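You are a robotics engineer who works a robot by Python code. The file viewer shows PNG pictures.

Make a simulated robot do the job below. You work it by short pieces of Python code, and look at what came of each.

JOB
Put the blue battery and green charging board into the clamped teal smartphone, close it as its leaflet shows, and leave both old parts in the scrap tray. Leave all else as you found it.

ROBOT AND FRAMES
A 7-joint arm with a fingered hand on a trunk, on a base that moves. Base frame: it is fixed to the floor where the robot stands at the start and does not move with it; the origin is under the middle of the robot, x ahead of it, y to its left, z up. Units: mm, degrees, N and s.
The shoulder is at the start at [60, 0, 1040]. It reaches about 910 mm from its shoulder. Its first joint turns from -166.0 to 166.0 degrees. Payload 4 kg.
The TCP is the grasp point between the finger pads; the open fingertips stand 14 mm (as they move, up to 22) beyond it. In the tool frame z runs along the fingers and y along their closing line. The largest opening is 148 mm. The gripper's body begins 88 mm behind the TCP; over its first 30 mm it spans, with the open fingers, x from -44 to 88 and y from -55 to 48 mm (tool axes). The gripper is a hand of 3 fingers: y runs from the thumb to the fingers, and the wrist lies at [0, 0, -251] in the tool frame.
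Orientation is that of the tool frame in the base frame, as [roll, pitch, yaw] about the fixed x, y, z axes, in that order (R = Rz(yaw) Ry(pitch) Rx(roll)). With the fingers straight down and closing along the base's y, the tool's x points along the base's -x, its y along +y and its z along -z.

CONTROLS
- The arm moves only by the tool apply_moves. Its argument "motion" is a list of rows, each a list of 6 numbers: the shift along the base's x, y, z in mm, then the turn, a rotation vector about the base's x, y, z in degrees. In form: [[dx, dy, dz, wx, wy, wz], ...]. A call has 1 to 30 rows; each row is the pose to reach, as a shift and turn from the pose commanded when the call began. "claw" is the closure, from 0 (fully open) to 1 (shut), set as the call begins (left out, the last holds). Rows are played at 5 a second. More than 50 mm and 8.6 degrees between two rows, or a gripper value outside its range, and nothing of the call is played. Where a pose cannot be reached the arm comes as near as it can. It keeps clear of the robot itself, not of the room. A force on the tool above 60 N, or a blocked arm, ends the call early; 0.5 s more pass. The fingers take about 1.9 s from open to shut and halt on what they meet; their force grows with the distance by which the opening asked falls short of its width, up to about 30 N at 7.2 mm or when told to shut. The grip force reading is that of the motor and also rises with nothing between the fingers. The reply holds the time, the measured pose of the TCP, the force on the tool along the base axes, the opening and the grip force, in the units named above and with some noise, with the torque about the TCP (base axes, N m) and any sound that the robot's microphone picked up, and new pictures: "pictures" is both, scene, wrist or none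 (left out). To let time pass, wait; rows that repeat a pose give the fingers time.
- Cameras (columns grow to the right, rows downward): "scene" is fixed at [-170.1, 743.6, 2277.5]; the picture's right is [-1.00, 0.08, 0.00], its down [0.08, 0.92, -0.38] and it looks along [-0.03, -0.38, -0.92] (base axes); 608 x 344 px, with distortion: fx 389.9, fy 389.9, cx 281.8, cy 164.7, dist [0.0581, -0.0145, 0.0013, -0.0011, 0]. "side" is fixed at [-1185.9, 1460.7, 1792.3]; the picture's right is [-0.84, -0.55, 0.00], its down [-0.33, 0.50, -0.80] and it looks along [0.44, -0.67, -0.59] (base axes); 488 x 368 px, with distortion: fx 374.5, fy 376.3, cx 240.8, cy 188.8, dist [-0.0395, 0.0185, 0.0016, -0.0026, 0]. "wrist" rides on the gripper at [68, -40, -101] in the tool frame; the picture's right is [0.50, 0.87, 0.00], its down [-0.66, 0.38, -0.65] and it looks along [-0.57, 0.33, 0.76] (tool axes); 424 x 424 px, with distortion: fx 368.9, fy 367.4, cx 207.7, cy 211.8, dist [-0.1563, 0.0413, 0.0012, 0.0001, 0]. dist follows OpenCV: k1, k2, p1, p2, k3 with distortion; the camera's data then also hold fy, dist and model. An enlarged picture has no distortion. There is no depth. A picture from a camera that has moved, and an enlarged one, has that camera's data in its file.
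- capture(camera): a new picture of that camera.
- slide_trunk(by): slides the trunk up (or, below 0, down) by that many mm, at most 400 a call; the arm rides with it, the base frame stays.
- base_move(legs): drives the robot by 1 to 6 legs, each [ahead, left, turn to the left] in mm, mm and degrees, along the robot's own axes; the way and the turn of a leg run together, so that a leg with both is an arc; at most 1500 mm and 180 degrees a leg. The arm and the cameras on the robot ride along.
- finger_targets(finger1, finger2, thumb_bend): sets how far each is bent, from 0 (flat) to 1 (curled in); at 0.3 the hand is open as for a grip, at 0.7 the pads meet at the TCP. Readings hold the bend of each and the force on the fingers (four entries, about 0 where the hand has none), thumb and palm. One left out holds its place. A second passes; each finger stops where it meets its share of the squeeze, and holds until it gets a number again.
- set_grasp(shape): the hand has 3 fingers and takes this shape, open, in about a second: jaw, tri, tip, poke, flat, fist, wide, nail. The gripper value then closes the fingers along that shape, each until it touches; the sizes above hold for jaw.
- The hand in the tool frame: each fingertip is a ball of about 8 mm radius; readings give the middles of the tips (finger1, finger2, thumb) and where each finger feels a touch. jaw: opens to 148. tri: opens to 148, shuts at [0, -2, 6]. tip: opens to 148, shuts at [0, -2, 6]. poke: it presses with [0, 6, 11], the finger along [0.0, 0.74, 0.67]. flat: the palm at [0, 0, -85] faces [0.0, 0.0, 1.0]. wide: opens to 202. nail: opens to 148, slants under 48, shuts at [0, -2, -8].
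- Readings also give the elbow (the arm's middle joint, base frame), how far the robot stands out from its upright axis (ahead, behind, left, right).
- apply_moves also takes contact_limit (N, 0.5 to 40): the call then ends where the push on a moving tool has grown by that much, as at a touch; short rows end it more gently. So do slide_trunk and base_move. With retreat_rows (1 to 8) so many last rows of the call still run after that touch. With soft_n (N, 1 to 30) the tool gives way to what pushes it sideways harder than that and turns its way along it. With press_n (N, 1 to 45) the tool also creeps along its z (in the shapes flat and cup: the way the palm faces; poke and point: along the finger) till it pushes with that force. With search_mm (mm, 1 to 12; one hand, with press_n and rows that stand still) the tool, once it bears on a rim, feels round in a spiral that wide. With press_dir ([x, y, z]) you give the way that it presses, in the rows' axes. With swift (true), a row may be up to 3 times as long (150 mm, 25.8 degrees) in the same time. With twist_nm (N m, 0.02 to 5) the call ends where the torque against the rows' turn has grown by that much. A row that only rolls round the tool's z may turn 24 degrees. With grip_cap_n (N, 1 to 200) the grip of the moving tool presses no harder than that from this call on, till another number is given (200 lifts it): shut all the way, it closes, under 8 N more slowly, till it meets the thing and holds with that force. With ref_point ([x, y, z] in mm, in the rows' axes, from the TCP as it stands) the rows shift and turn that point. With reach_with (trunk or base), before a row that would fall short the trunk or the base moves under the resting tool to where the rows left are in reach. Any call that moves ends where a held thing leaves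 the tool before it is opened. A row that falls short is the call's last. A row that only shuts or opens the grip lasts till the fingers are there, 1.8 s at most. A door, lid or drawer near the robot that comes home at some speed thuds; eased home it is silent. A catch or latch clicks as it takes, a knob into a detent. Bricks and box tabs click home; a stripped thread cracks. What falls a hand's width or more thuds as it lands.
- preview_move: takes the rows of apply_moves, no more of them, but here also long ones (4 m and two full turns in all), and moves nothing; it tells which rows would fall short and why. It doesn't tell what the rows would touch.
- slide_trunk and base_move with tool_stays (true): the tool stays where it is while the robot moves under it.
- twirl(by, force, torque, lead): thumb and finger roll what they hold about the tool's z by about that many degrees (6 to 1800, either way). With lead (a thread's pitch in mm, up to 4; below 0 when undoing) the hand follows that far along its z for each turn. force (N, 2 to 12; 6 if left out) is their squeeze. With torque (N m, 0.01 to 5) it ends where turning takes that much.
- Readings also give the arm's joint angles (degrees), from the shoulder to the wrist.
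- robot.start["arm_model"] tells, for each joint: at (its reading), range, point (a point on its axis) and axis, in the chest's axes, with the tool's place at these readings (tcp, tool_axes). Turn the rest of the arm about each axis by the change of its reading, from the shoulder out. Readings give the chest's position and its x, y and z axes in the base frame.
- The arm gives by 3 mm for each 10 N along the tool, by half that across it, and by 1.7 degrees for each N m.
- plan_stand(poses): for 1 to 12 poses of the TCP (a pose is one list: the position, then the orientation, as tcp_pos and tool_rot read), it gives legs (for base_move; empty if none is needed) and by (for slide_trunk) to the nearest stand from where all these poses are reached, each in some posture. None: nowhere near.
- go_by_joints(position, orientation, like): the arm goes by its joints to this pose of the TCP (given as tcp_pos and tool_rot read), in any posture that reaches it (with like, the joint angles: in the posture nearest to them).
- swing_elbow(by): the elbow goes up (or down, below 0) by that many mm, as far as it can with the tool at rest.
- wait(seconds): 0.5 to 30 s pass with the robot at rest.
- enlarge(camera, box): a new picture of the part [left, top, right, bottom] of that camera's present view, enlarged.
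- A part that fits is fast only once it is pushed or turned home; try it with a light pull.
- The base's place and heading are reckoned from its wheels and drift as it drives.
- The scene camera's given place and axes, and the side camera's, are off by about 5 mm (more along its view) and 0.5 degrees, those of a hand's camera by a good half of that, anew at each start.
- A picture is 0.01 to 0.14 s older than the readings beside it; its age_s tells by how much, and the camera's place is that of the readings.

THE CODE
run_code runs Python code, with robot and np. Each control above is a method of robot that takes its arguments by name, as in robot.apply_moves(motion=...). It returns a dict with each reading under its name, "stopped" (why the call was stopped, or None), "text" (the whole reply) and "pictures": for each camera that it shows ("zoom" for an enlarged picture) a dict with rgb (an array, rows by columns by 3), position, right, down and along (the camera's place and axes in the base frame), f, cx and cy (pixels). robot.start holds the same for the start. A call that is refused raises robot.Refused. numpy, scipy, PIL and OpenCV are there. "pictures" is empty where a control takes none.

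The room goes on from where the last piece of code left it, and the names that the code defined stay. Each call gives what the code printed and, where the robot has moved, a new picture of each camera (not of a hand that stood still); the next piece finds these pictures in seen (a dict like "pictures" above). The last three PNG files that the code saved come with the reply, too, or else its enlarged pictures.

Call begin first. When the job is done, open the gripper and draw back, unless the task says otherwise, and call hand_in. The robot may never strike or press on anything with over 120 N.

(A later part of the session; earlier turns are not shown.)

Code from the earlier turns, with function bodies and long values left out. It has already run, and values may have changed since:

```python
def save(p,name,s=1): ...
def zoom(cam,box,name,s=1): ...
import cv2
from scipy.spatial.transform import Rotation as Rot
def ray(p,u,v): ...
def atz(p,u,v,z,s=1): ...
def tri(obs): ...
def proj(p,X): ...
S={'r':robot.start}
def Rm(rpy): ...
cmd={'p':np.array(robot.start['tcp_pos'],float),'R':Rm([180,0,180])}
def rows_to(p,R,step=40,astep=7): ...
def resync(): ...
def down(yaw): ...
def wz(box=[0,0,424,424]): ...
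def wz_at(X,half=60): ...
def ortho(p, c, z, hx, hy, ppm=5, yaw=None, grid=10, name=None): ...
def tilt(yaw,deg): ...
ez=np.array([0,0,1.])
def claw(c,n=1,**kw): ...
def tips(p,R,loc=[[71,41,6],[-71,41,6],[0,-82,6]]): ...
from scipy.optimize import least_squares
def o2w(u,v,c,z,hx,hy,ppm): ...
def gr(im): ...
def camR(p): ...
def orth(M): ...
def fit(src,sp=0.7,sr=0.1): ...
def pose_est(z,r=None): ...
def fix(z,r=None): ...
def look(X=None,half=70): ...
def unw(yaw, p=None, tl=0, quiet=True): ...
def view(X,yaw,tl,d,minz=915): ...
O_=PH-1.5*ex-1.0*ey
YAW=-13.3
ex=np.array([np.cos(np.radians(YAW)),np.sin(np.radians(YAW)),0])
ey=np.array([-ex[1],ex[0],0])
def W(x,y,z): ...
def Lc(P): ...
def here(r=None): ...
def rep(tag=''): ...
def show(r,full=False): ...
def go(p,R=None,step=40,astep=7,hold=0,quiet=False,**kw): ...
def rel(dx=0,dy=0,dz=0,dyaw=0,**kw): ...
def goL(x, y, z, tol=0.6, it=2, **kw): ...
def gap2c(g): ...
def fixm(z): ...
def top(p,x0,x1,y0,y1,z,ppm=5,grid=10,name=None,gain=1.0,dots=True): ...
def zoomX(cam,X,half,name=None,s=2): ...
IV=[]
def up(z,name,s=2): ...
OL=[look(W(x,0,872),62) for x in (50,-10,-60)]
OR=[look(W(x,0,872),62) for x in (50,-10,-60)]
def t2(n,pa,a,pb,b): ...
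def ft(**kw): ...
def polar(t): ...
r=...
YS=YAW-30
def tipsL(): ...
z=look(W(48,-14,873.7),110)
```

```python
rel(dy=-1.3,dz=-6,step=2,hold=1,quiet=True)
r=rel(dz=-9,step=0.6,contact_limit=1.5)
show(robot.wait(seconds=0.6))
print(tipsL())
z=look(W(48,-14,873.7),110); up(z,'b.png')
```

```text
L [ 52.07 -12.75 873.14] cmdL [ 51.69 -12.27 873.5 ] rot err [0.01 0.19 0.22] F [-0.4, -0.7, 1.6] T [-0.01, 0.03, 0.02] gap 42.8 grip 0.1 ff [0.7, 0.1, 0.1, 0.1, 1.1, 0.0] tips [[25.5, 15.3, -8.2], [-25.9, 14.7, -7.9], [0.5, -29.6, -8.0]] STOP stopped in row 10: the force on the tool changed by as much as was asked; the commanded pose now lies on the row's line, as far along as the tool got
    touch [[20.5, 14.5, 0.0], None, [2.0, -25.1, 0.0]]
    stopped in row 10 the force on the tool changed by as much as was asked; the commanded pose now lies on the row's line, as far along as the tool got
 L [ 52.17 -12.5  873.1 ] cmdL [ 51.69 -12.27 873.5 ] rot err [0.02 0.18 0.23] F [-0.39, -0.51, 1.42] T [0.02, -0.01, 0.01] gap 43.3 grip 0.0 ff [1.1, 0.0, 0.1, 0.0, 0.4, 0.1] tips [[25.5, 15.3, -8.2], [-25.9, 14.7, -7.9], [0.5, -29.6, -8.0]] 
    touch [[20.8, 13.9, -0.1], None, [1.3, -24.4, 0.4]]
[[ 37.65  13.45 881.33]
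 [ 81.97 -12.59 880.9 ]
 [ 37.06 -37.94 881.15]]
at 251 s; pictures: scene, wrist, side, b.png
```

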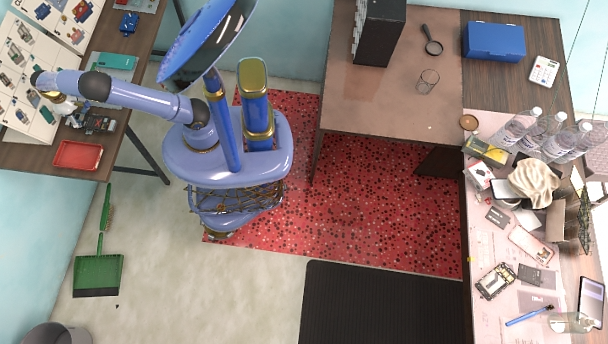

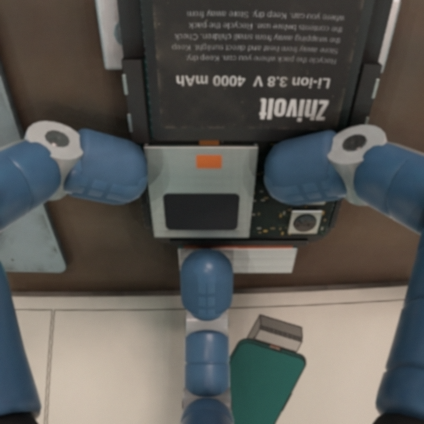

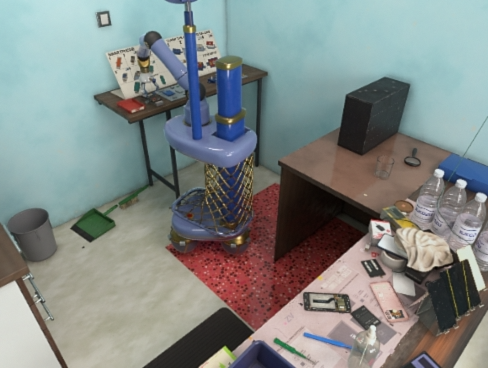

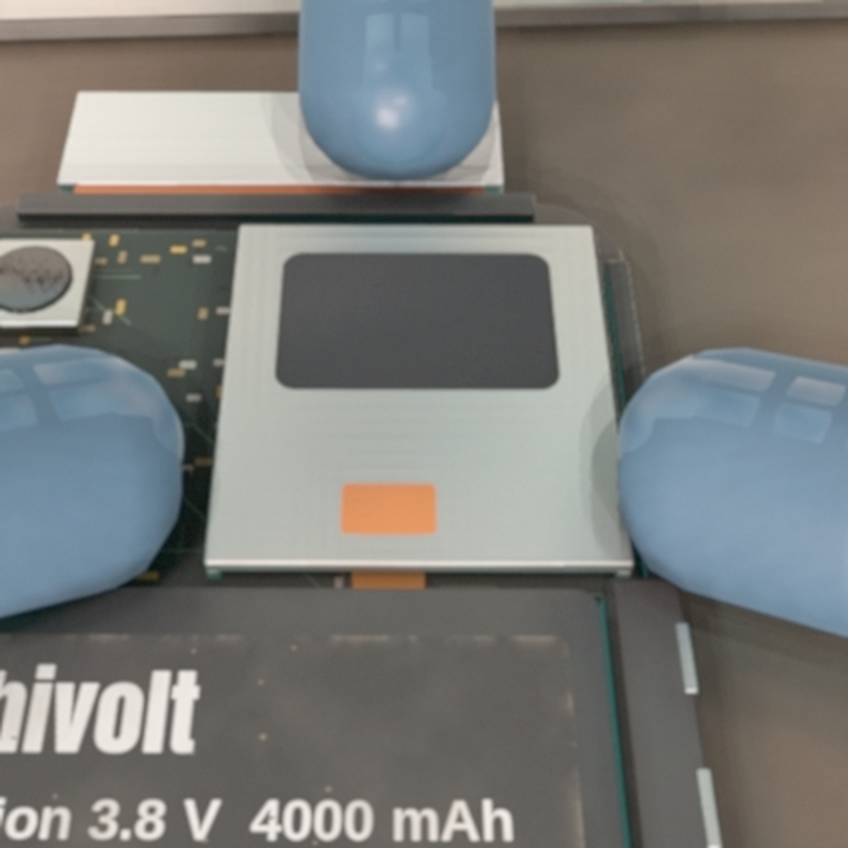

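```python
zA=z
def pnp(z,pts,flip=True,s=2,fixrot=0.15):
    Xs=np.array([W(*p[0]) for p in pts]); uv=np.array([p[1] for p in pts],float)
    if flip: uv=424*s-1-uv
    uv=(uv+.5)/s-.5
    Rc=orth(camR(z))
    def mk(x):
        q=dict(z); R2=Rot.from_rotvec(x[3:],degrees=True).as_matrix()@Rc; q['position']=z['position']+x[:3]; q['right'],q['down'],q['along']=R2.T; return q
    f=lambda x: np.r_[(proj(mk(x),Xs)-uv).ravel()/0.7,x[3:]/fixrot]
    s_=least_squares(f,np.zeros(6)); print('shift L',s_.x[:3]@np.array([ex,ey,ez]).T,'rot',s_.x[3:],'rms px',np.sqrt(np.mean(s_.fun[:-3]**2))*.7)
    return mk(s_.x)
q=pnp(zA,[((67.56,3.3,873.65),(239,226)),((67.5,-31.35,873.65),(592,226)),((29.1,-31.35,873.65),(633,561)),((29.1,3.3,873.65),(205,559))])
top(zA,15,90,-55,35,873.7,10,name='a.png',gain=1.3,dots=True,grid=5)
save(wz([150,230,270,350]),'b.png',2)
zoomX('scene',W(50,-14,875),25,'c.png')
```

```text
shift L [-1.13 -0.14 -2.04] rot [-0.02 -0.17 -0.  ] rms px 0.9132221008044968
at 251 s; pictures: a.png, b.png, c.png
```

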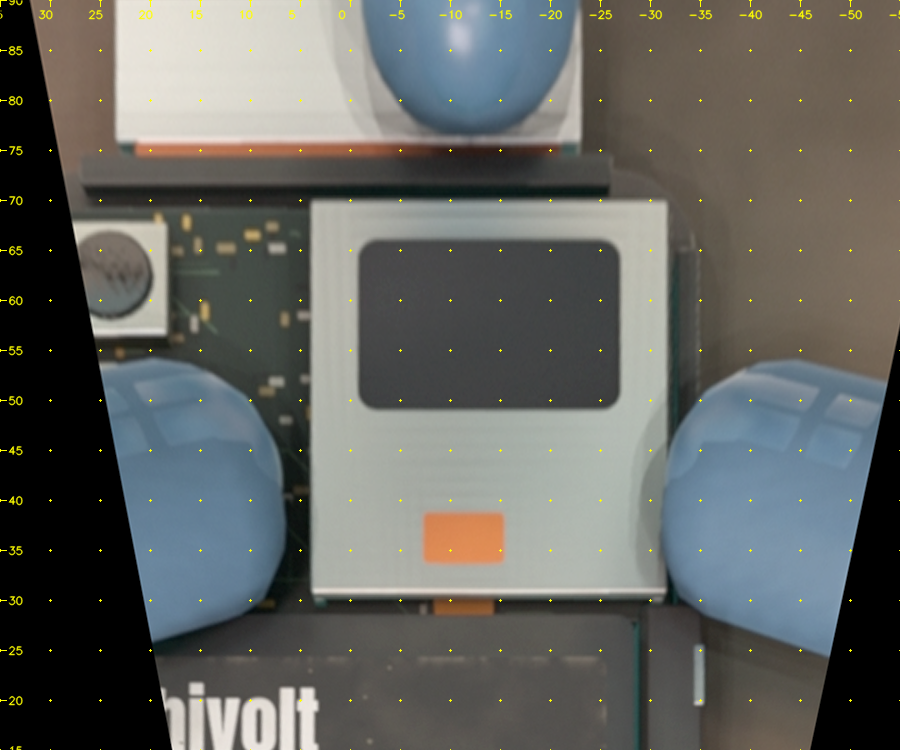

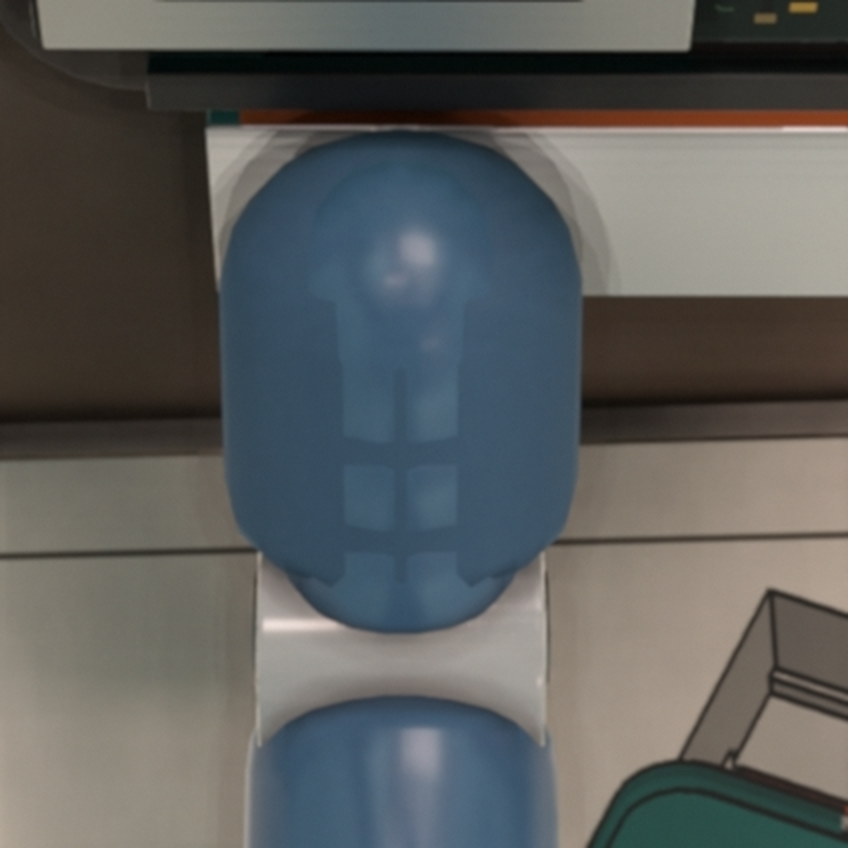

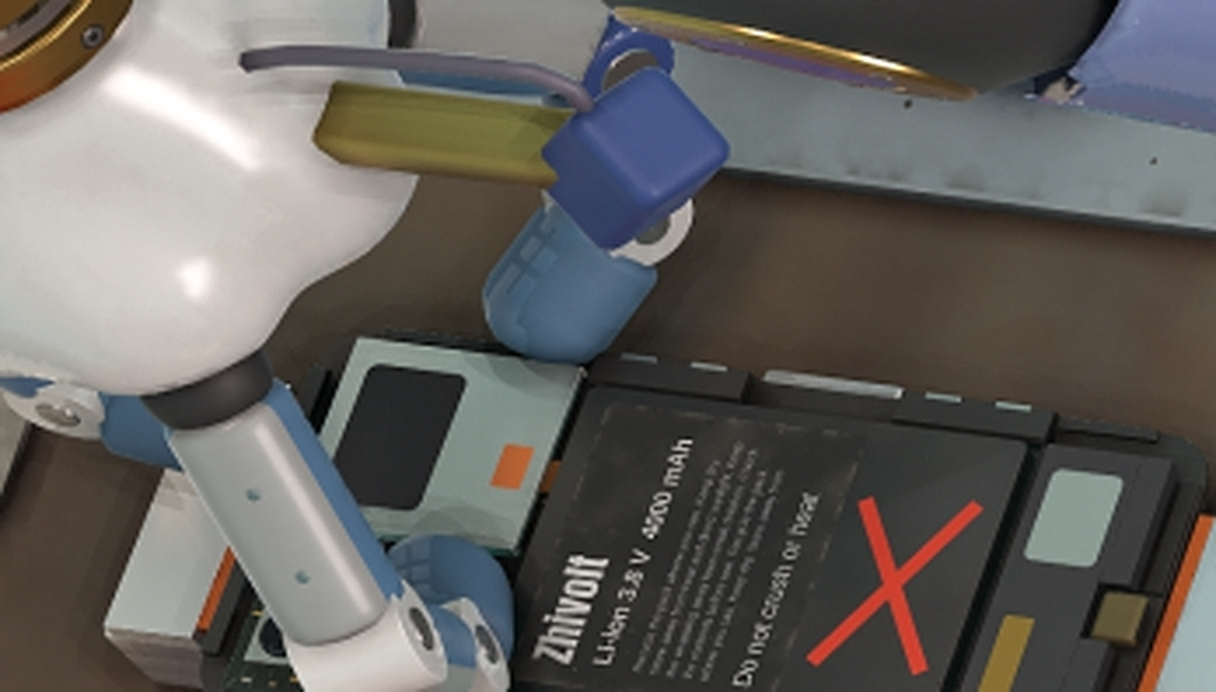

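```python
def touchL():
    r=S['r']; p,R=here(); t=r.get('touch')
    return [None if a is None else Lc(p+R.apply(a)).round(1).tolist() for a in t] if t else None
rel(dz=0.4,hold=1)
for g in (38,33):
    r=claw(gap2c(g),4,grip_cap_n=4); rep(); print(touchL())
z=look(W(48,-14,873.7),110); up(z,'b.png')
```

```text
L [ 51.24 -13.27 872.64] cmdL [ 51.69 -12.27 873.9 ] rot err [0.06 0.18 0.19] F [-0.1, -0.6, 1.5] T [0.02, 0.04, 0.01] gap 46.6 grip 0.1 ff [1.4, 0.1, 0.1, 0.0, 0.0, 0.0] tips [[25.5, 15.3, -8.2], [-25.9, 14.7, -7.9], [-0.4, -31.4, -8.7]] 
    touch [[22.2, 13.7, 0.8], None, None]
 L [ 50.72 -14.92 872.16] cmdL [ 51.69 -12.27 873.9 ] rot err [-0.02  0.25  0.22] F [-1.05, -0.75, 0.72] T [0.0, 0.0, 0.03] gap 39.2 grip 4.1 ff [2.2, 0.0, 0.0, 0.1, 4.3, 0.1] tips [[22.6, 13.0, -8.8], [-20.6, 12.3, -10.6], [0.1, -29.7, -8.0]] 
    touch [[22.1, 7.1, -0.8], None, [5.2, -25.1, -1.0]]
[[35.1, 2.2, 873.0], None, [33.7, -34.1, 873.3]]
 L [ 50.74 -14.86 872.18] cmdL [ 51.69 -12.27 873.9 ] rot err [0.01 0.22 0.26] F [-2.27, -1.53, -0.01] T [0.01, -0.01, 0.03] gap 39.2 grip 4.3 ff [2.4, 0.0, 0.1, 0.0, 4.4, 0.0] tips [[22.6, 13.0, -8.8], [-20.6, 12.3, -10.6], [0.1, -29.7, -8.0]] 
    touch [[22.0, 6.8, -0.4], None, [5.3, -24.6, -0.6]]
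[[35.0, 2.0, 872.6], None, [33.9, -33.6, 872.9]]
at 254 s; pictures: scene, wrist, side, b.png
```

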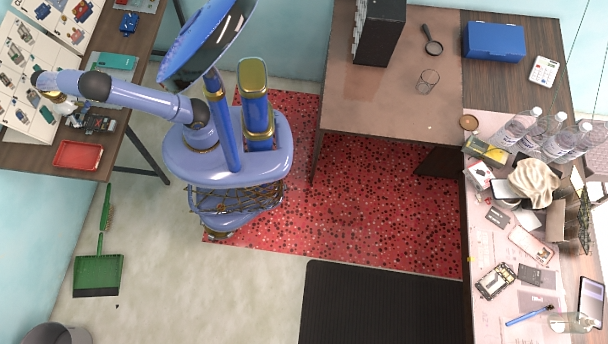

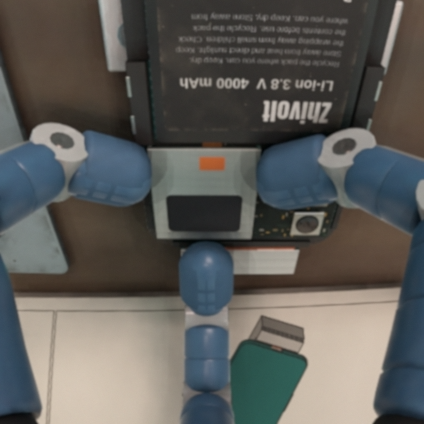

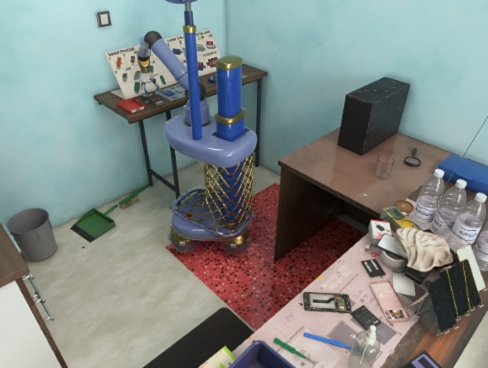

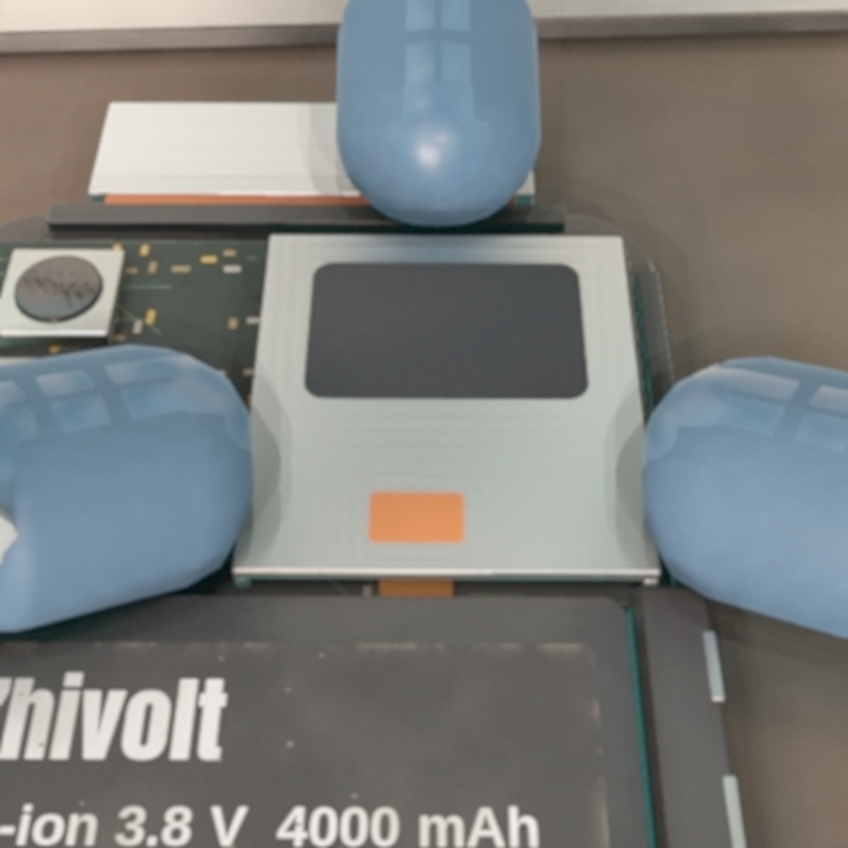

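```python
for i in range(5):
    r=rel(dz=0.8,hold=2)
    if 'heard' in r: break
z=look(W(48,-14,873.7),110); up(z,'b.png')
```

```text
L [ 50.63 -13.86 872.31] cmdL [ 51.69 -12.27 874.7 ] rot err [0.01 0.2  0.23] F [-2.3, -2.06, -2.3] T [0.0, -0.04, 0.05] gap 39.1 grip 4.1 ff [2.6, 0.0, 0.1, 0.0, 4.4, 0.0] tips [[22.6, 13.0, -8.8], [-20.6, 12.3, -10.6], [0.1, -29.7, -8.0]] 
    touch [[22.0, 7.2, -1.2], None, [4.9, -24.2, -0.5]]
 L [ 50.67 -13.25 873.75] cmdL [ 51.69 -12.27 875.5 ] rot err [0.01 0.08 0.23] F [-1.07, -2.79, -2.15] T [0.0, -0.02, 0.05] gap 38.7 grip 3.6 ff [1.7, 0.0, 0.0, 0.1, 4.8, 0.1] tips [[22.6, 13.0, -8.8], [-20.6, 12.3, -10.6], [0.1, -29.7, -8.0]] 
    touch [[21.0, 6.7, -0.9], None, [5.0, -24.3, 0.5]]
 L [ 50.66 -13.21 873.95] cmdL [ 51.69 -12.27 876.3 ] rot err [0.01 0.09 0.23] F [-0.3, -2.54, -1.93] T [-0.02, -0.04, 0.03] gap 38.1 grip 3.6 ff [1.7, 0.0, 0.0, 0.0, 4.6, 0.1] tips [[22.6, 13.0, -8.8], [-20.6, 12.3, -10.6], [0.8, -28.9, -7.4]] 
    touch [[21.4, 7.0, -0.9], None, [4.6, -23.9, -0.4]]
 L [ 50.89 -12.58 875.34] cmdL [ 51.3  -12.57 875.8 ] rot err [-0.01  0.02  0.  ] F [-0.45, 0.39, 0.44] T [-0.01, 0.02, 0.01] gap 32.3 grip 3.6 ff [0.0, 0.1, 0.0, 0.1, 0.1, 0.0] tips [[18.5, 10.7, -10.6], [-20.1, 10.7, -9.7], [-0.1, -23.3, -9.2]] STOP stopped in row 3: the held thing left the tool; the commanded pose is now the measured one
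    heard pop
    stopped in row 3 the held thing left the tool; the commanded pose is now the measured one
at 257 s; pictures: scene, wrist, side, b.png
```

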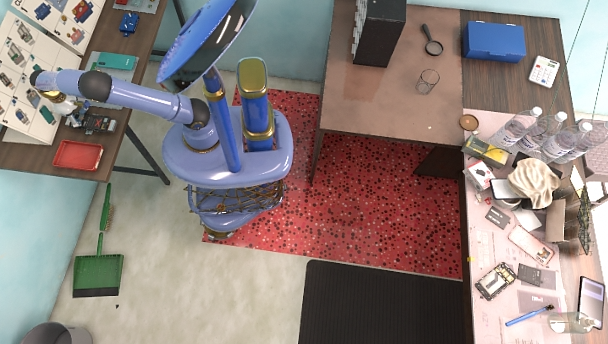

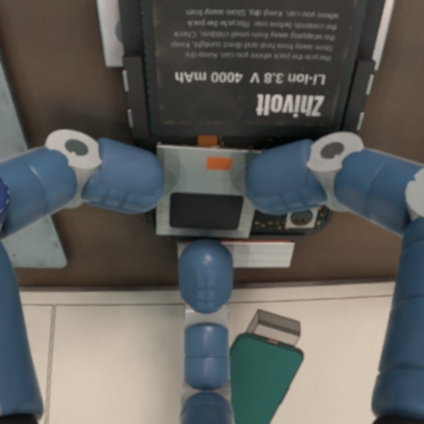

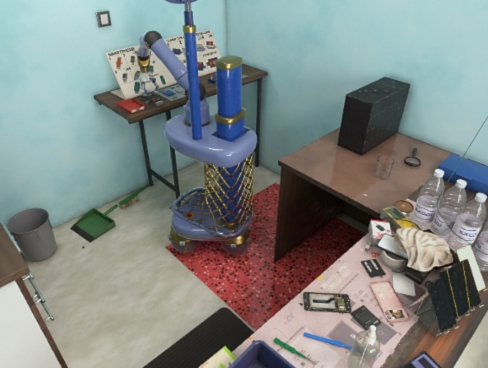

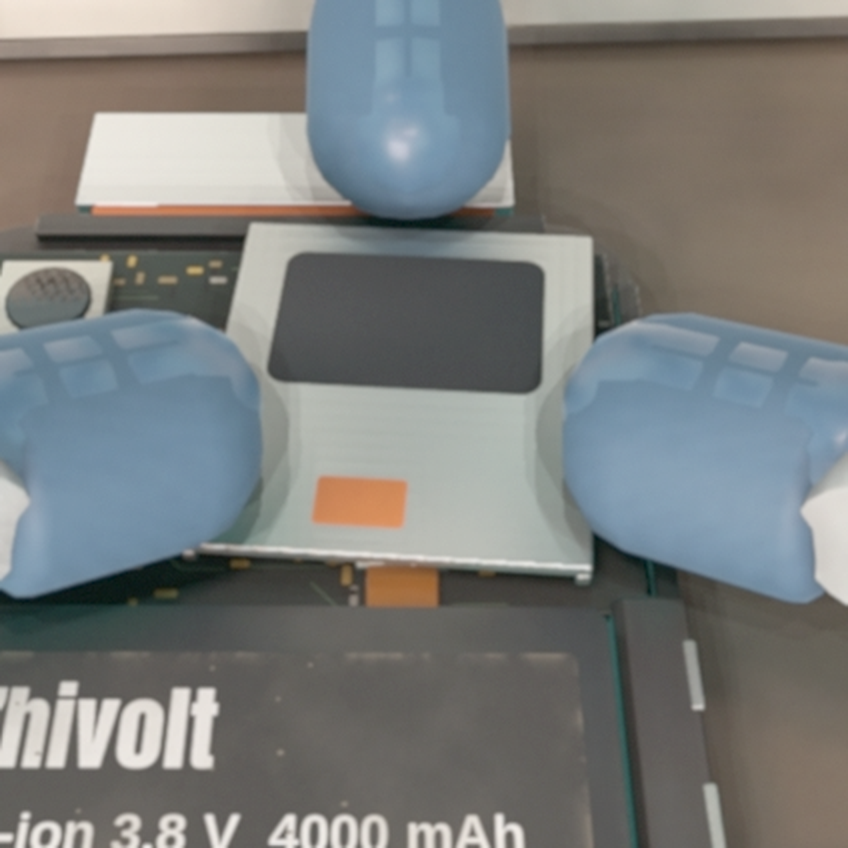

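```python
rel(dz=8,step=2,quiet=True); claw(gap2c(44),2)
rel(dz=12,hold=2,quiet=True)
zB=look(W(50,-14,874),110); up(zB,'a.png')
rel(dz=30,quiet=True)
YT=YAW-270
print(robot.preview_move(motion=[[0,0,0,0,0,-80],[0,0,0,0,0,-160],[0,0,0,0,0,-179]])['text'])
unw(YT,W(45,-12,925))
goL(50,-12,892)
zC=look(W(50,-14,874),110); up(zC,'b.png')
top(zC,15,90,-55,35,874,10,name='c.png',gain=1.3,dots=True,grid=5)
```

```text
every row is in reach
fingertips at the last pose, as now bent (base frame): [[563.0, -149.0, 935.0], [524.0, -114.0, 934.0], [574.0, -98.0, 934.0]]
 L [ 50.7  -11.49 892.33] cmdL [ 49.22 -11.39 891.16] rot err [ 0.05 -0.17 -0.07] F [0.02, -0.02, 0.15] T [-0.03, -0.02, 0.0] gap 43.4 grip 0.0 ff [0.0, 0.0, 0.0, 0.1, 0.0, 0.0] tips [[26.2, 14.7, -9.7], [-25.2, 15.3, -7.5], [0.7, -29.6, -7.8]]
at 271 s; pictures: scene, wrist, side, a.png, b.png, c.png
```

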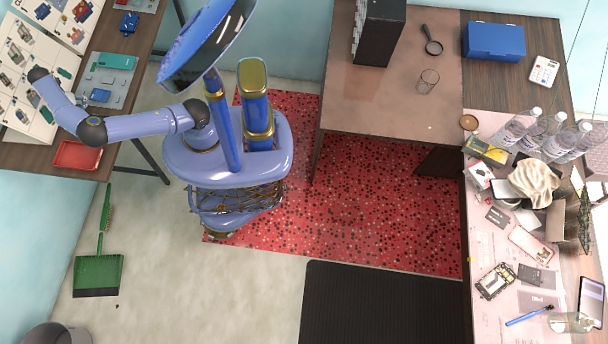

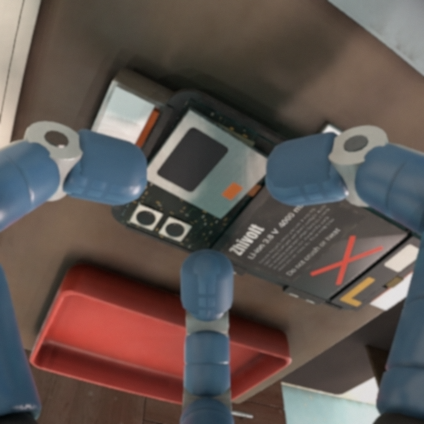

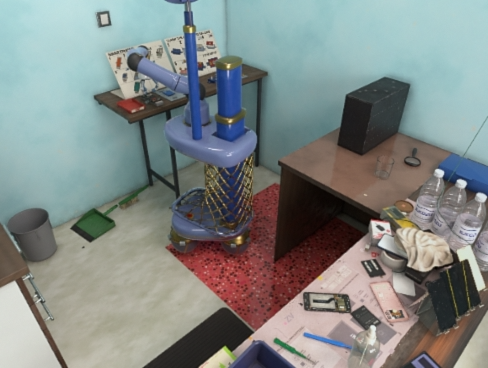

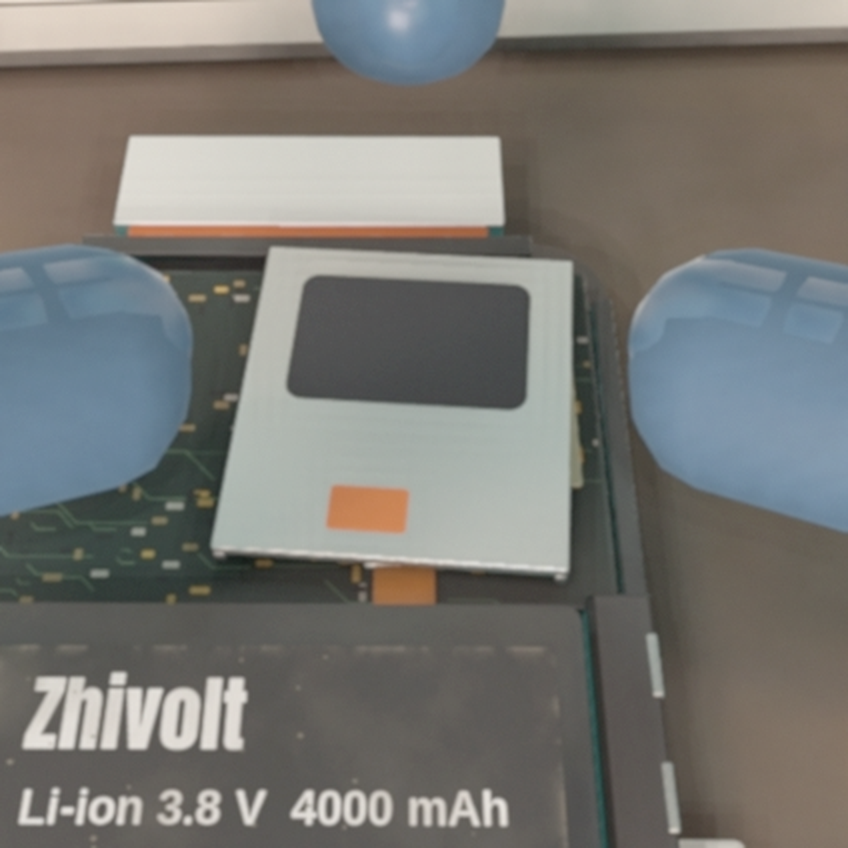

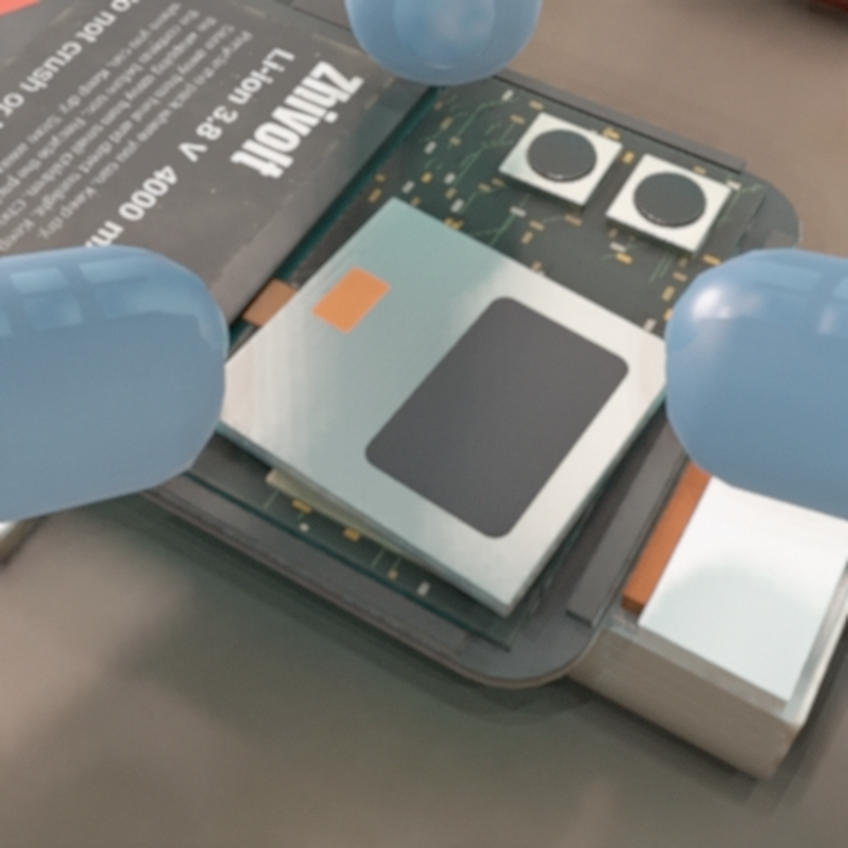

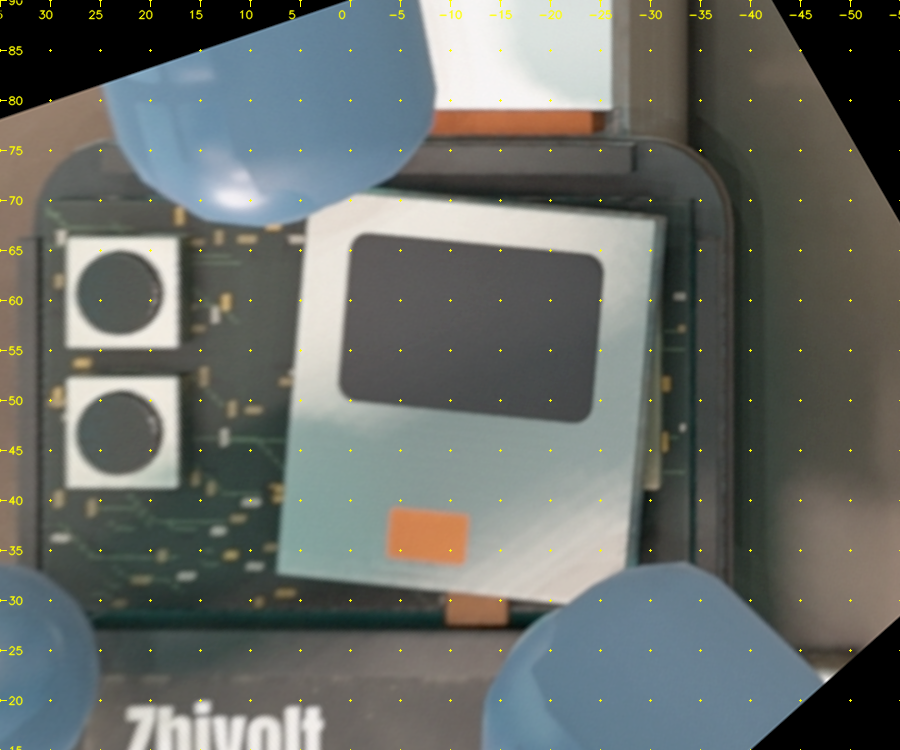

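```python
def patch(p,X,h,ppm=12):
    n=int(h*ppm); a=(n-np.arange(2*n+1))/ppm
    P=W(*X)+a[:,None,None]*ex+a[None,:,None]*ey
    uv=proj(p,P.reshape(-1,3)).reshape(2*n+1,2*n+1,2).astype(np.float32)
    ok=uv.min()>=0 and uv.max()<=423
    im=cv2.remap(p['rgb'],uv[...,0],uv[...,1],cv2.INTER_CUBIC,borderMode=cv2.BORDER_REPLICATE)
    g=im.astype(np.float32).mean(2); return g,ok
def match(p,lm,s=3.5,ppm=12,thr=0.8):
    X=lm['X']; _,ok=patch(p,X,lm['h']*0.9,2)
    if not ok: return None
    G,_=patch(p,X,lm['h']+s,ppm); G=cv2.GaussianBlur(G,(0,0),1.5); T=lm['T']
    m=cv2.matchTemplate(G,T,cv2.TM_CCOEFF_NORMED); _,sc,_,(x,y)=cv2.minMaxLoc(m)
    if sc<thr or min(x,y)==0 or max(x,y)>=m.shape[0]-1: return None
    sx=.5*(m[y,x-1]-m[y,x+1])/(m[y,x-1]-2*m[y,x]+m[y,x+1]); sy=.5*(m[y-1,x]-m[y+1,x])/(m[y-1,x]-2*m[y,x]+m[y+1,x])
    c=(m.shape[0]-1)/2
    return proj(p,W(X[0]-(y+sy-c)/ppm,X[1]-(x+sx-c)/ppm,X[2]))[0],sc
def mklm(p,X,h,tag):
    T,ok=patch(p,X,h); return dict(X=np.array(X,float),h=h,T=cv2.GaussianBlur(T,(0,0),1.5),tag=tag)
LM=[]
for x,y in [(66,14),(66.5,9),(58.5,15.5),(49,13),(40,10),(39,15),(35,14),(32,11),(33,21),(37,30),(32,26),(45,15),(51.5,8.5),(59,7)]: LM.append(mklm(IV[0],(x,y,871.1),2.5,'pcb'))
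for x,y in [(61.3,24),(47.4,24)]: LM.append(mklm(IV[0],(x,y,873.7),5,'cam'))
for x,y in [(17,18),(17,8),(9,18),(9,4),(9,-8),(9,-17)]: LM.append(mklm(IV[0],(x,y,874),3.5,'bat'))
for x,y in [(-14.5,19),(-14.5,5),(-14.5,-10),(-33,1.3),(-25,15.5),(-24.5,-12.5),(-42.5,15),(-42,-14)]: LM.append(mklm(IV[1],(x,y,874),3,'bat'))
for x,y in [(-53.5,26),(-53.5,4),(-58.5,4),(-58.5,22),(-67.5,24),(-53.5,-7),(-53.5,-23.5),(-64.5,-7),(-64.5,-23.5)]: LM.append(mklm(IV[1],(x,y,873.8),2,'spk'))
for x,y in [(22.3,36.2),(10.3,36.2),(22.3,-34.2),(10.3,-34.2)]: LM.append(mklm(IV[0],(x,y,872.6),3.6,'clip'))
for x,y in [(-30.2,36.3),(-42.2,36.3),(-30.2,-34.6),(-42.2,-34.6)]: LM.append(mklm(IV[1],(x,y,872.6),3.6,'clip'))
for x,y in [(37.8,-7.2),(37.8,-14.8),(33,-7.2),(33,-14.8),(49,-1.2),(49,-25.6),(64,-1.2),(64,-25.6)]: LM.append(mklm(IV[0],(x,y,873.7),2,'plate'))
groups=[[IV[0]],[IV[1]],OL,OR,[zA],[zB],[zC]]
OBS=[]
for gi,g in enumerate(groups):
    for p in g:
        for j,lm in enumerate(LM):
            if lm['tag']=='plate' and gi>4: continue
            if lm['tag']=='clip' and gi in(2,3): continue
            m=match(p,lm)
            if m: OBS.append((gi,p,j,m[0]))
    print(gi,sum(o[0]==gi for o in OBS))
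def moved(p,e,dz=0):
    q=dict(p); Rc=orth(camR(p)); R2=Rot.from_rotvec(e[3:],degrees=True).as_matrix()@Rc; q['position']=p['position']+e[:3]+dz*Rc[:,2]; q['right'],q['down'],q['along']=R2.T; return q
X0=np.array([l['X'] for l in LM]); NG=len(groups)
def res(x):
    X=x[1+6*NG:].reshape(-1,3); e=x[1:1+6*NG].reshape(-1,6); o=[]; cache={}
    for gi,p,j,uv in OBS:
        if id(p) not in cache: cache[id(p)]=proj(moved(p,e[gi],x[0]),O_+X@np.array([ex,ey,ez]))
        o.append((cache[id(p)][j]-uv)/0.4)
    return np.r_[np.ravel(o),(e[:,:3]/0.7).ravel(),(e[:,3:]/0.07).ravel(),x[0]/3,((X-X0)/3).ravel()]
s=least_squares(res,np.r_[0,np.zeros(6*NG),X0.ravel()],loss='soft_l1'); x=s.x
print('along',x[0]); E=x[1:1+6*NG].reshape(-1,6); print(np.c_[E[:,:3]@np.array([ex,ey,ez]).T,E[:,3:]])
XF=x[1+6*NG:].reshape(-1,3); rr=np.linalg.norm(s.fun[:2*len(OBS)].reshape(-1,2),axis=1)*.4; print('median',np.median(rr),'n>1.5',(rr>1.5).sum(),len(rr))
for j,l in enumerate(LM): print(l['tag'],X0[j],XF[j],sum(o[2]==j for o in OBS))
```

```text
0 34
1 21
2 58
3 60
4 14
5 13
6 16
along -0.025599752058477577
[[-0.29 -0.19  0.07 -0.01  0.02 -0.05]
 [ 0.37 -0.05 -0.47 -0.01 -0.01 -0.  ]
 [-0.52  1.    0.26 -0.    0.03 -0.02]
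 [ 0.47 -0.21  0.39  0.01 -0.04  0.04]
 [-0.65  0.08 -1.05  0.01  0.   -0.  ]
 [ 0.53 -0.08  0.58 -0.   -0.02  0.01]
 [ 0.37  0.6  -0.38  0.   -0.   -0.01]]
median 0.06174622960074975 n>1.5 0 216
pcb [ 66.   14.  871.1] [ 65.7   13.69 871.09] 3
pcb [ 66.5   9.  871.1] [ 66.15   8.67 871.13] 4
pcb [ 58.5  15.5 871.1] [ 58.16  15.19 871.15] 4
pcb [ 49.   13.  871.1] [ 48.65  12.69 871.16] 4
pcb [ 40.   10.  871.1] [ 39.56   9.81 871.25] 4
pcb [ 39.   15.  871.1] [ 38.67  14.71 871.16] 6
pcb [ 35.   14.  871.1] [ 34.68  13.72 871.15] 6
pcb [ 32.   11.  871.1] [ 31.69  10.73 871.08] 2
pcb [ 33.   21.  871.1] [ 32.69  20.73 871.17] 6
pcb [ 37.   30.  871.1] [ 36.71  29.72 871.14] 5
pcb [ 32.   26.  871.1] [ 31.69  25.73 871.12] 3
pcb [ 45.   15.  871.1] [ 44.7   14.74 871.14] 4
pcb [ 51.5   8.5 871.1] [ 51.14   8.21 871.2 ] 2
pcb [ 59.    7.  871.1] [ 58.61   6.8  871.23] 3
cam [ 61.3  24.  873.7] [ 61.14  23.75 873.39] 4
cam [ 47.4  24.  873.7] [ 47.2   23.77 873.41] 5
bat [ 17.  18. 874.] [ 16.7   17.77 873.98] 7
bat [ 17.   8. 874.] [ 16.68   7.75 873.98] 8
bat [  9.  18. 874.] [  8.67  17.77 873.99] 6
bat [  9.   4. 874.] [  8.66   3.77 873.99] 7
bat [  9.  -8. 874.] [  8.65  -8.23 873.99] 7
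bat [  9. -17. 874.] [  8.64 -17.25 873.99] 5
bat [-14.5  19.  874. ] [-14.27  18.89 873.99] 4
bat [-14.5   5.  874. ] [-14.27   4.92 873.99] 4
bat [-14.5 -10.  874. ] [-14.27 -10.04 873.99] 3
bat [-33.    1.3 874. ] [-32.79   1.23 874.09] 5
bat [-25.   15.5 874. ] [-24.79  15.38 874.08] 4
bat [-24.5 -12.5 874. ] [-24.29 -12.53 874.1 ] 4
bat [-42.5  15.  874. ] [-42.25  14.89 874.06] 4
bat [-42. -14. 874.] [-41.71 -14.03 874.06] 5
spk [-53.5  26.  873.8] [-53.27  25.83 874.01] 4
spk [-53.5   4.  873.8] [-53.29   3.93 873.99] 3
spk [-58.5   4.  873.8] [-58.22   3.93 873.99] 3
spk [-58.5  22.  873.8] [-58.24  21.86 874.02] 4
spk [-67.5  24.  873.8] [-67.19  23.84 874.02] 3
spk [-53.5  -7.  873.8] [-53.3   -7.04 874.01] 4
spk [-53.5 -23.5 873.8] [-53.29 -23.49 874.01] 4
spk [-64.5  -7.  873.8] [-64.2   -7.04 873.99] 3
spk [-64.5 -23.5 873.8] [-64.2  -23.49 873.99] 3
clip [ 22.3  36.2 872.6] [ 22.02  35.97 872.5 ] 1
clip [ 10.3  36.2 872.6] [ 10.01  35.98 872.52] 1
clip [ 22.3 -34.2 872.6] [ 22.07 -34.6  871.99] 3
clip [ 10.3 -34.2 872.6] [  9.94 -34.47 872.59] 1
clip [-30.2  36.3 872.6] [-29.96  36.15 872.66] 1
clip [-42.2  36.3 872.6] [-41.93  36.15 872.65] 1
clip [-30.2 -34.6 872.6] [-29.97 -34.58 872.68] 1
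clip [-42.2 -34.6 872.6] [-41.94 -34.58 872.67] 1
plate [ 37.8  -7.2 873.7] [ 37.38  -7.53 873.98] 5
plate [ 37.8 -14.8 873.7] [ 37.38 -15.02 873.95] 5
plate [ 33.   -7.2 873.7] [ 32.66  -7.48 873.98] 5
plate [ 33.  -14.8 873.7] [ 32.67 -15.02 873.94] 5
plate [ 49.   -1.2 873.7] [ 48.58  -1.5  873.95] 4
plate [ 49.  -25.6 873.7] [ 48.61 -25.88 873.93] 5
plate [ 64.   -1.2 873.7] [ 63.57  -1.52 873.94] 4
plate [ 64.  -25.6 873.7] [ 63.57 -25.89 873.93] 4
at 271 s; pictures: none, as the robot has not moved
```

```python
for j,l in enumerate(LM): l['X']=XF[j].copy()
EL=np.array([ex,ey,ez])
ACT={'pcb','cam','bat','spk','clip'}
def loc(p,tags=None,verbose=True,s=3.5):
    tags=ACT if tags is None else tags
    ob=[]
    for lm in LM:
        if lm['tag'] in tags:
            m=match(p,lm,s=s)
            if m: ob.append((W(*lm['X']),m[0]))
    if len(ob)<3:
        print('  loc: only',len(ob)); return p
    Xs=np.array([o[0] for o in ob]); uv=np.array([o[1] for o in ob])
    f=lambda e: np.r_[(proj(moved(p,e),Xs)-uv).ravel()/0.3,e[:3]/1.0,e[3:]/0.07]
    s_=least_squares(f,np.zeros(6),loss='cauchy'); e=s_.x; q=moved(p,e)
    dR=Rot.from_rotvec(e[3:],degrees=True); q['tp']=q['position']+dR.apply(p['tp']-p['position']); q['tR']=dR*p['tR']
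    rr=np.linalg.norm(s_.fun[:-6].reshape(-1,2),axis=1)*.3
    if verbose: print('  loc n',len(ob),'good',(rr<1).sum(),'med',np.median(rr).round(2),'shift',EL@e[:3],'TCP',Lc(q['tp']))
    return q
def part_pose(pics,tag,guess,s=4,thr=0.75,free=(1,1,1,1,1,1),cen=None,verbose=True):
    # pose of a part: shift (L) of its centre and rotation vector (L axes, deg) from its seated pose
    lms=[l for l in LM if l['tag']==tag]; C=np.array(cen if cen is not None else CEN[tag]); g=np.array(guess,float)
    def place(x,X): return C+x[:3]+Rot.from_rotvec(x[3:],degrees=True).apply(X-C)
    for it in range(2):
        ob=[]
        Rg=Rot.from_rotvec(g[3:]@EL,degrees=True); Cw=W(*C); Cg=W(*(C+g[:3]))
        for p in pics:
            q=dict(p); q['position']=Cw+Rg.inv().apply(p['position']-Cg)
            for k in('right','down','along'): q[k]=Rg.inv().apply(p[k])
            for l in lms:
                m=match(q,l,s=s if it==0 else 1.5,thr=thr)
                if m: ob.append((p,l['X'],m[0]))
        if len(ob)<3: print('  part: only',len(ob)); return None
        w=np.where(np.array(free)>0,np.array([.05,.05,.05,.1,.1,.05]),100.); g0=g.copy()
        f=lambda x: np.r_[np.ravel([proj(p,W(*place(x,X)))[0]-uv for p,X,uv in ob])/0.3,(x-g0)*w]
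        s_=least_squares(f,g,loss='cauchy'); g=s_.x
    rr=np.linalg.norm(s_.fun[:-6].reshape(-1,2),axis=1)*.3; sd=np.sqrt(np.diag(np.linalg.inv(s_.jac.T@s_.jac)))
    if verbose: print('  part',tag,'n',len(ob),'good',(rr<1).sum(),'med',np.median(rr).round(2),'off',g[:3],'rot',g[3:],'sd',sd)
    return g
CEN={'plate':(48.5,-14.0,874.0),'bat':(-10,0.6,874.0),'spk':(-61.3,0.5,874.0)}
zB2=loc(zB); zC2=loc(zC); zA2=loc(zA)
part_pose([zA2],'plate',[0,0,0,0,0,0])
gp=part_pose([zB2,zC2],'plate',[2,2,0.7,-2,0,-4.5])
part_pose([zB2],'plate',gp);part_pose([zC2],'plate',gp)
for i in range(2):
    claw(gap2c(56),3); r=claw(gap2c(44),3); print(r['finger_gap'],polar(r['fingertips']))
print(S['r']['elbow'],S['r']['joint angles'])
```

```text
loc n 13 good 13 med 0.05 shift [ 0.51 -0.08  0.6 ] TCP [ 50.12 -12.11 896.68]
  loc n 16 good 16 med 0.05 shift [ 0.4   0.61 -0.39] TCP [ 51.1  -10.87 891.95]
  loc n 6 good 6 med 0.06 shift [-0.66  0.1  -1.03] TCP [ 51.51 -12.41 872.06]
  part plate n 8 good 8 med 0.17 off [-0.02  0.    0.05] rot [ 0.    0.09 -0.03] sd [0.19 0.02 0.25 0.25 0.26 0.09]
  part plate n 16 good 13 med 0.15 off [2.03 2.51 0.53] rot [-1.88  0.32 -4.93] sd [0.03 0.02 0.04 0.2  0.18 0.08]
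  part plate n 8 good 8 med 0.08 off [2.06 2.52 0.48] rot [-1.86  0.24 -4.95] sd [0.21 0.03 0.33 0.3  0.32 0.12]
  part plate n 8 good 5 med 0.2 off [2.11 2.32 0.82] rot [-2.11  0.23 -4.9 ] sd [0.12 0.21 0.36 0.36 0.33 0.14]
46.4 [(30.5, -7.4), (30.0, -8.7), (30.5, -9.0)]
42.9 [(29.8, -8.3), (29.3, -8.8), (29.3, -7.5)]
[340.6, 127.6, 1180.0] [-30.7, 63.8, -79.4, 90.5, 63.6, 80.3, 138.3]
at 276 s; pictures: scene, wrist, side
```

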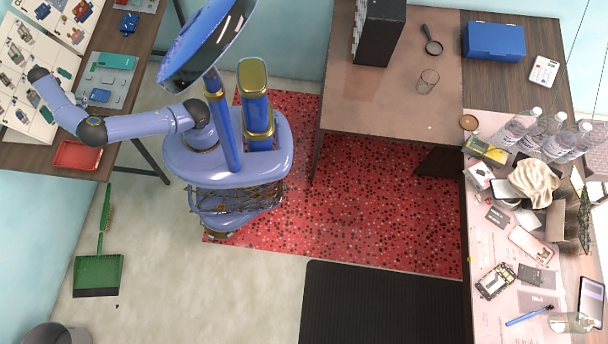

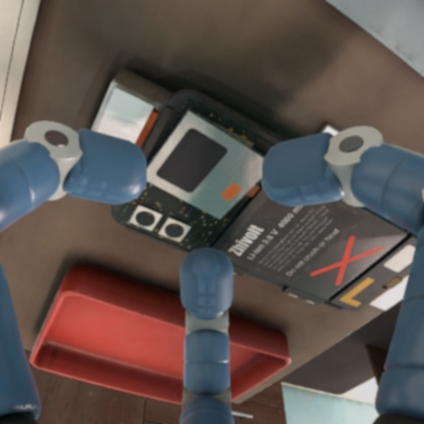

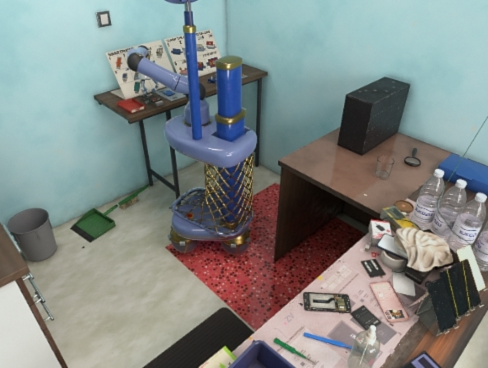

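```python
def eye(X=None,half=130,tags=None,verbose=True):
    if X is None: X=Lc(here()[0])
    return loc(look(W(*X),half),tags,verbose)
def servo(x,y,z,yaw=None,tol=0.45,it=5,X=None,tags=None,**kw):
    t=W(x,y,z)
    for i in range(it+1):
        q=eye(X,tags=tags,verbose=False); d=t-q['tp']
        dR=Rot.identity() if yaw is None else down(yaw)*q['tR'].inv()
        if (np.abs(EL@d).max()<tol and dR.magnitude()<np.radians(.3)) or i==it: break
        if dR.magnitude()<np.radians(.2): dR=Rot.identity()
        r=go(cmd['p']+d*(1 if i==0 else .8),dR*cmd['R'],hold=2,quiet=True,**kw)
        if r['stopped']: q=eye(X,tags=tags,verbose=False); break
    print('  servo',i,'TCP',Lc(q['tp']),'rot',EL@(q['tR']*(down(yaw) if yaw is not None else cmd['R']).inv()).as_rotvec(degrees=True))
    return q
q=servo(51.3,-10.8,880,YT,X=(40,0,873))
r=rel(dz=-9,step=0.6,contact_limit=1.2); print(touchL())
q=eye((45,-5,873)); up(q,'a.png'); gp=part_pose([q],'plate',gp)
```

```text
servo 3 TCP [ 51.55 -11.14 880.06] rot [ 0.11 -0.04 -0.08]
 L [ 50.33 -11.5  872.12] cmdL [ 50.38 -11.72 873.19] rot err [ 0.02 -0.09 -0.04] F [-0.6, 0.7, 1.3] T [-0.01, 0.02, -0.04] gap 43.0 grip 0.0 ff [1.3, 0.0, 0.0, 0.0, 0.1, 0.1] tips [[26.3, 14.1, -8.3], [-25.3, 14.8, -8.8], [0.6, -29.3, -7.5]] STOP stopped in row 15: the force on the tool changed by as much as was asked; the commanded pose now lies on the row's line, as far along as the tool got
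    touch [[21.8, 13.1, -0.1], None, None]
    stopped in row 15 the force on the tool changed by as much as was asked; the commanded pose now lies on the row's line, as far along as the tool got
[[37.2, -33.3, 872.2], None, None]
  loc n 15 good 15 med 0.08 shift [ 1.6   0.14 -0.09] TCP [ 51.78 -11.35 872.09]
  part plate n 5 good 5 med 0.13 off [2.19 2.37 0.67] rot [-1.99  0.12 -4.85] sd [0.12 0.21 0.3  0.34 0.3  0.18]
at 282 s; pictures: scene, wrist, side, a.png
```

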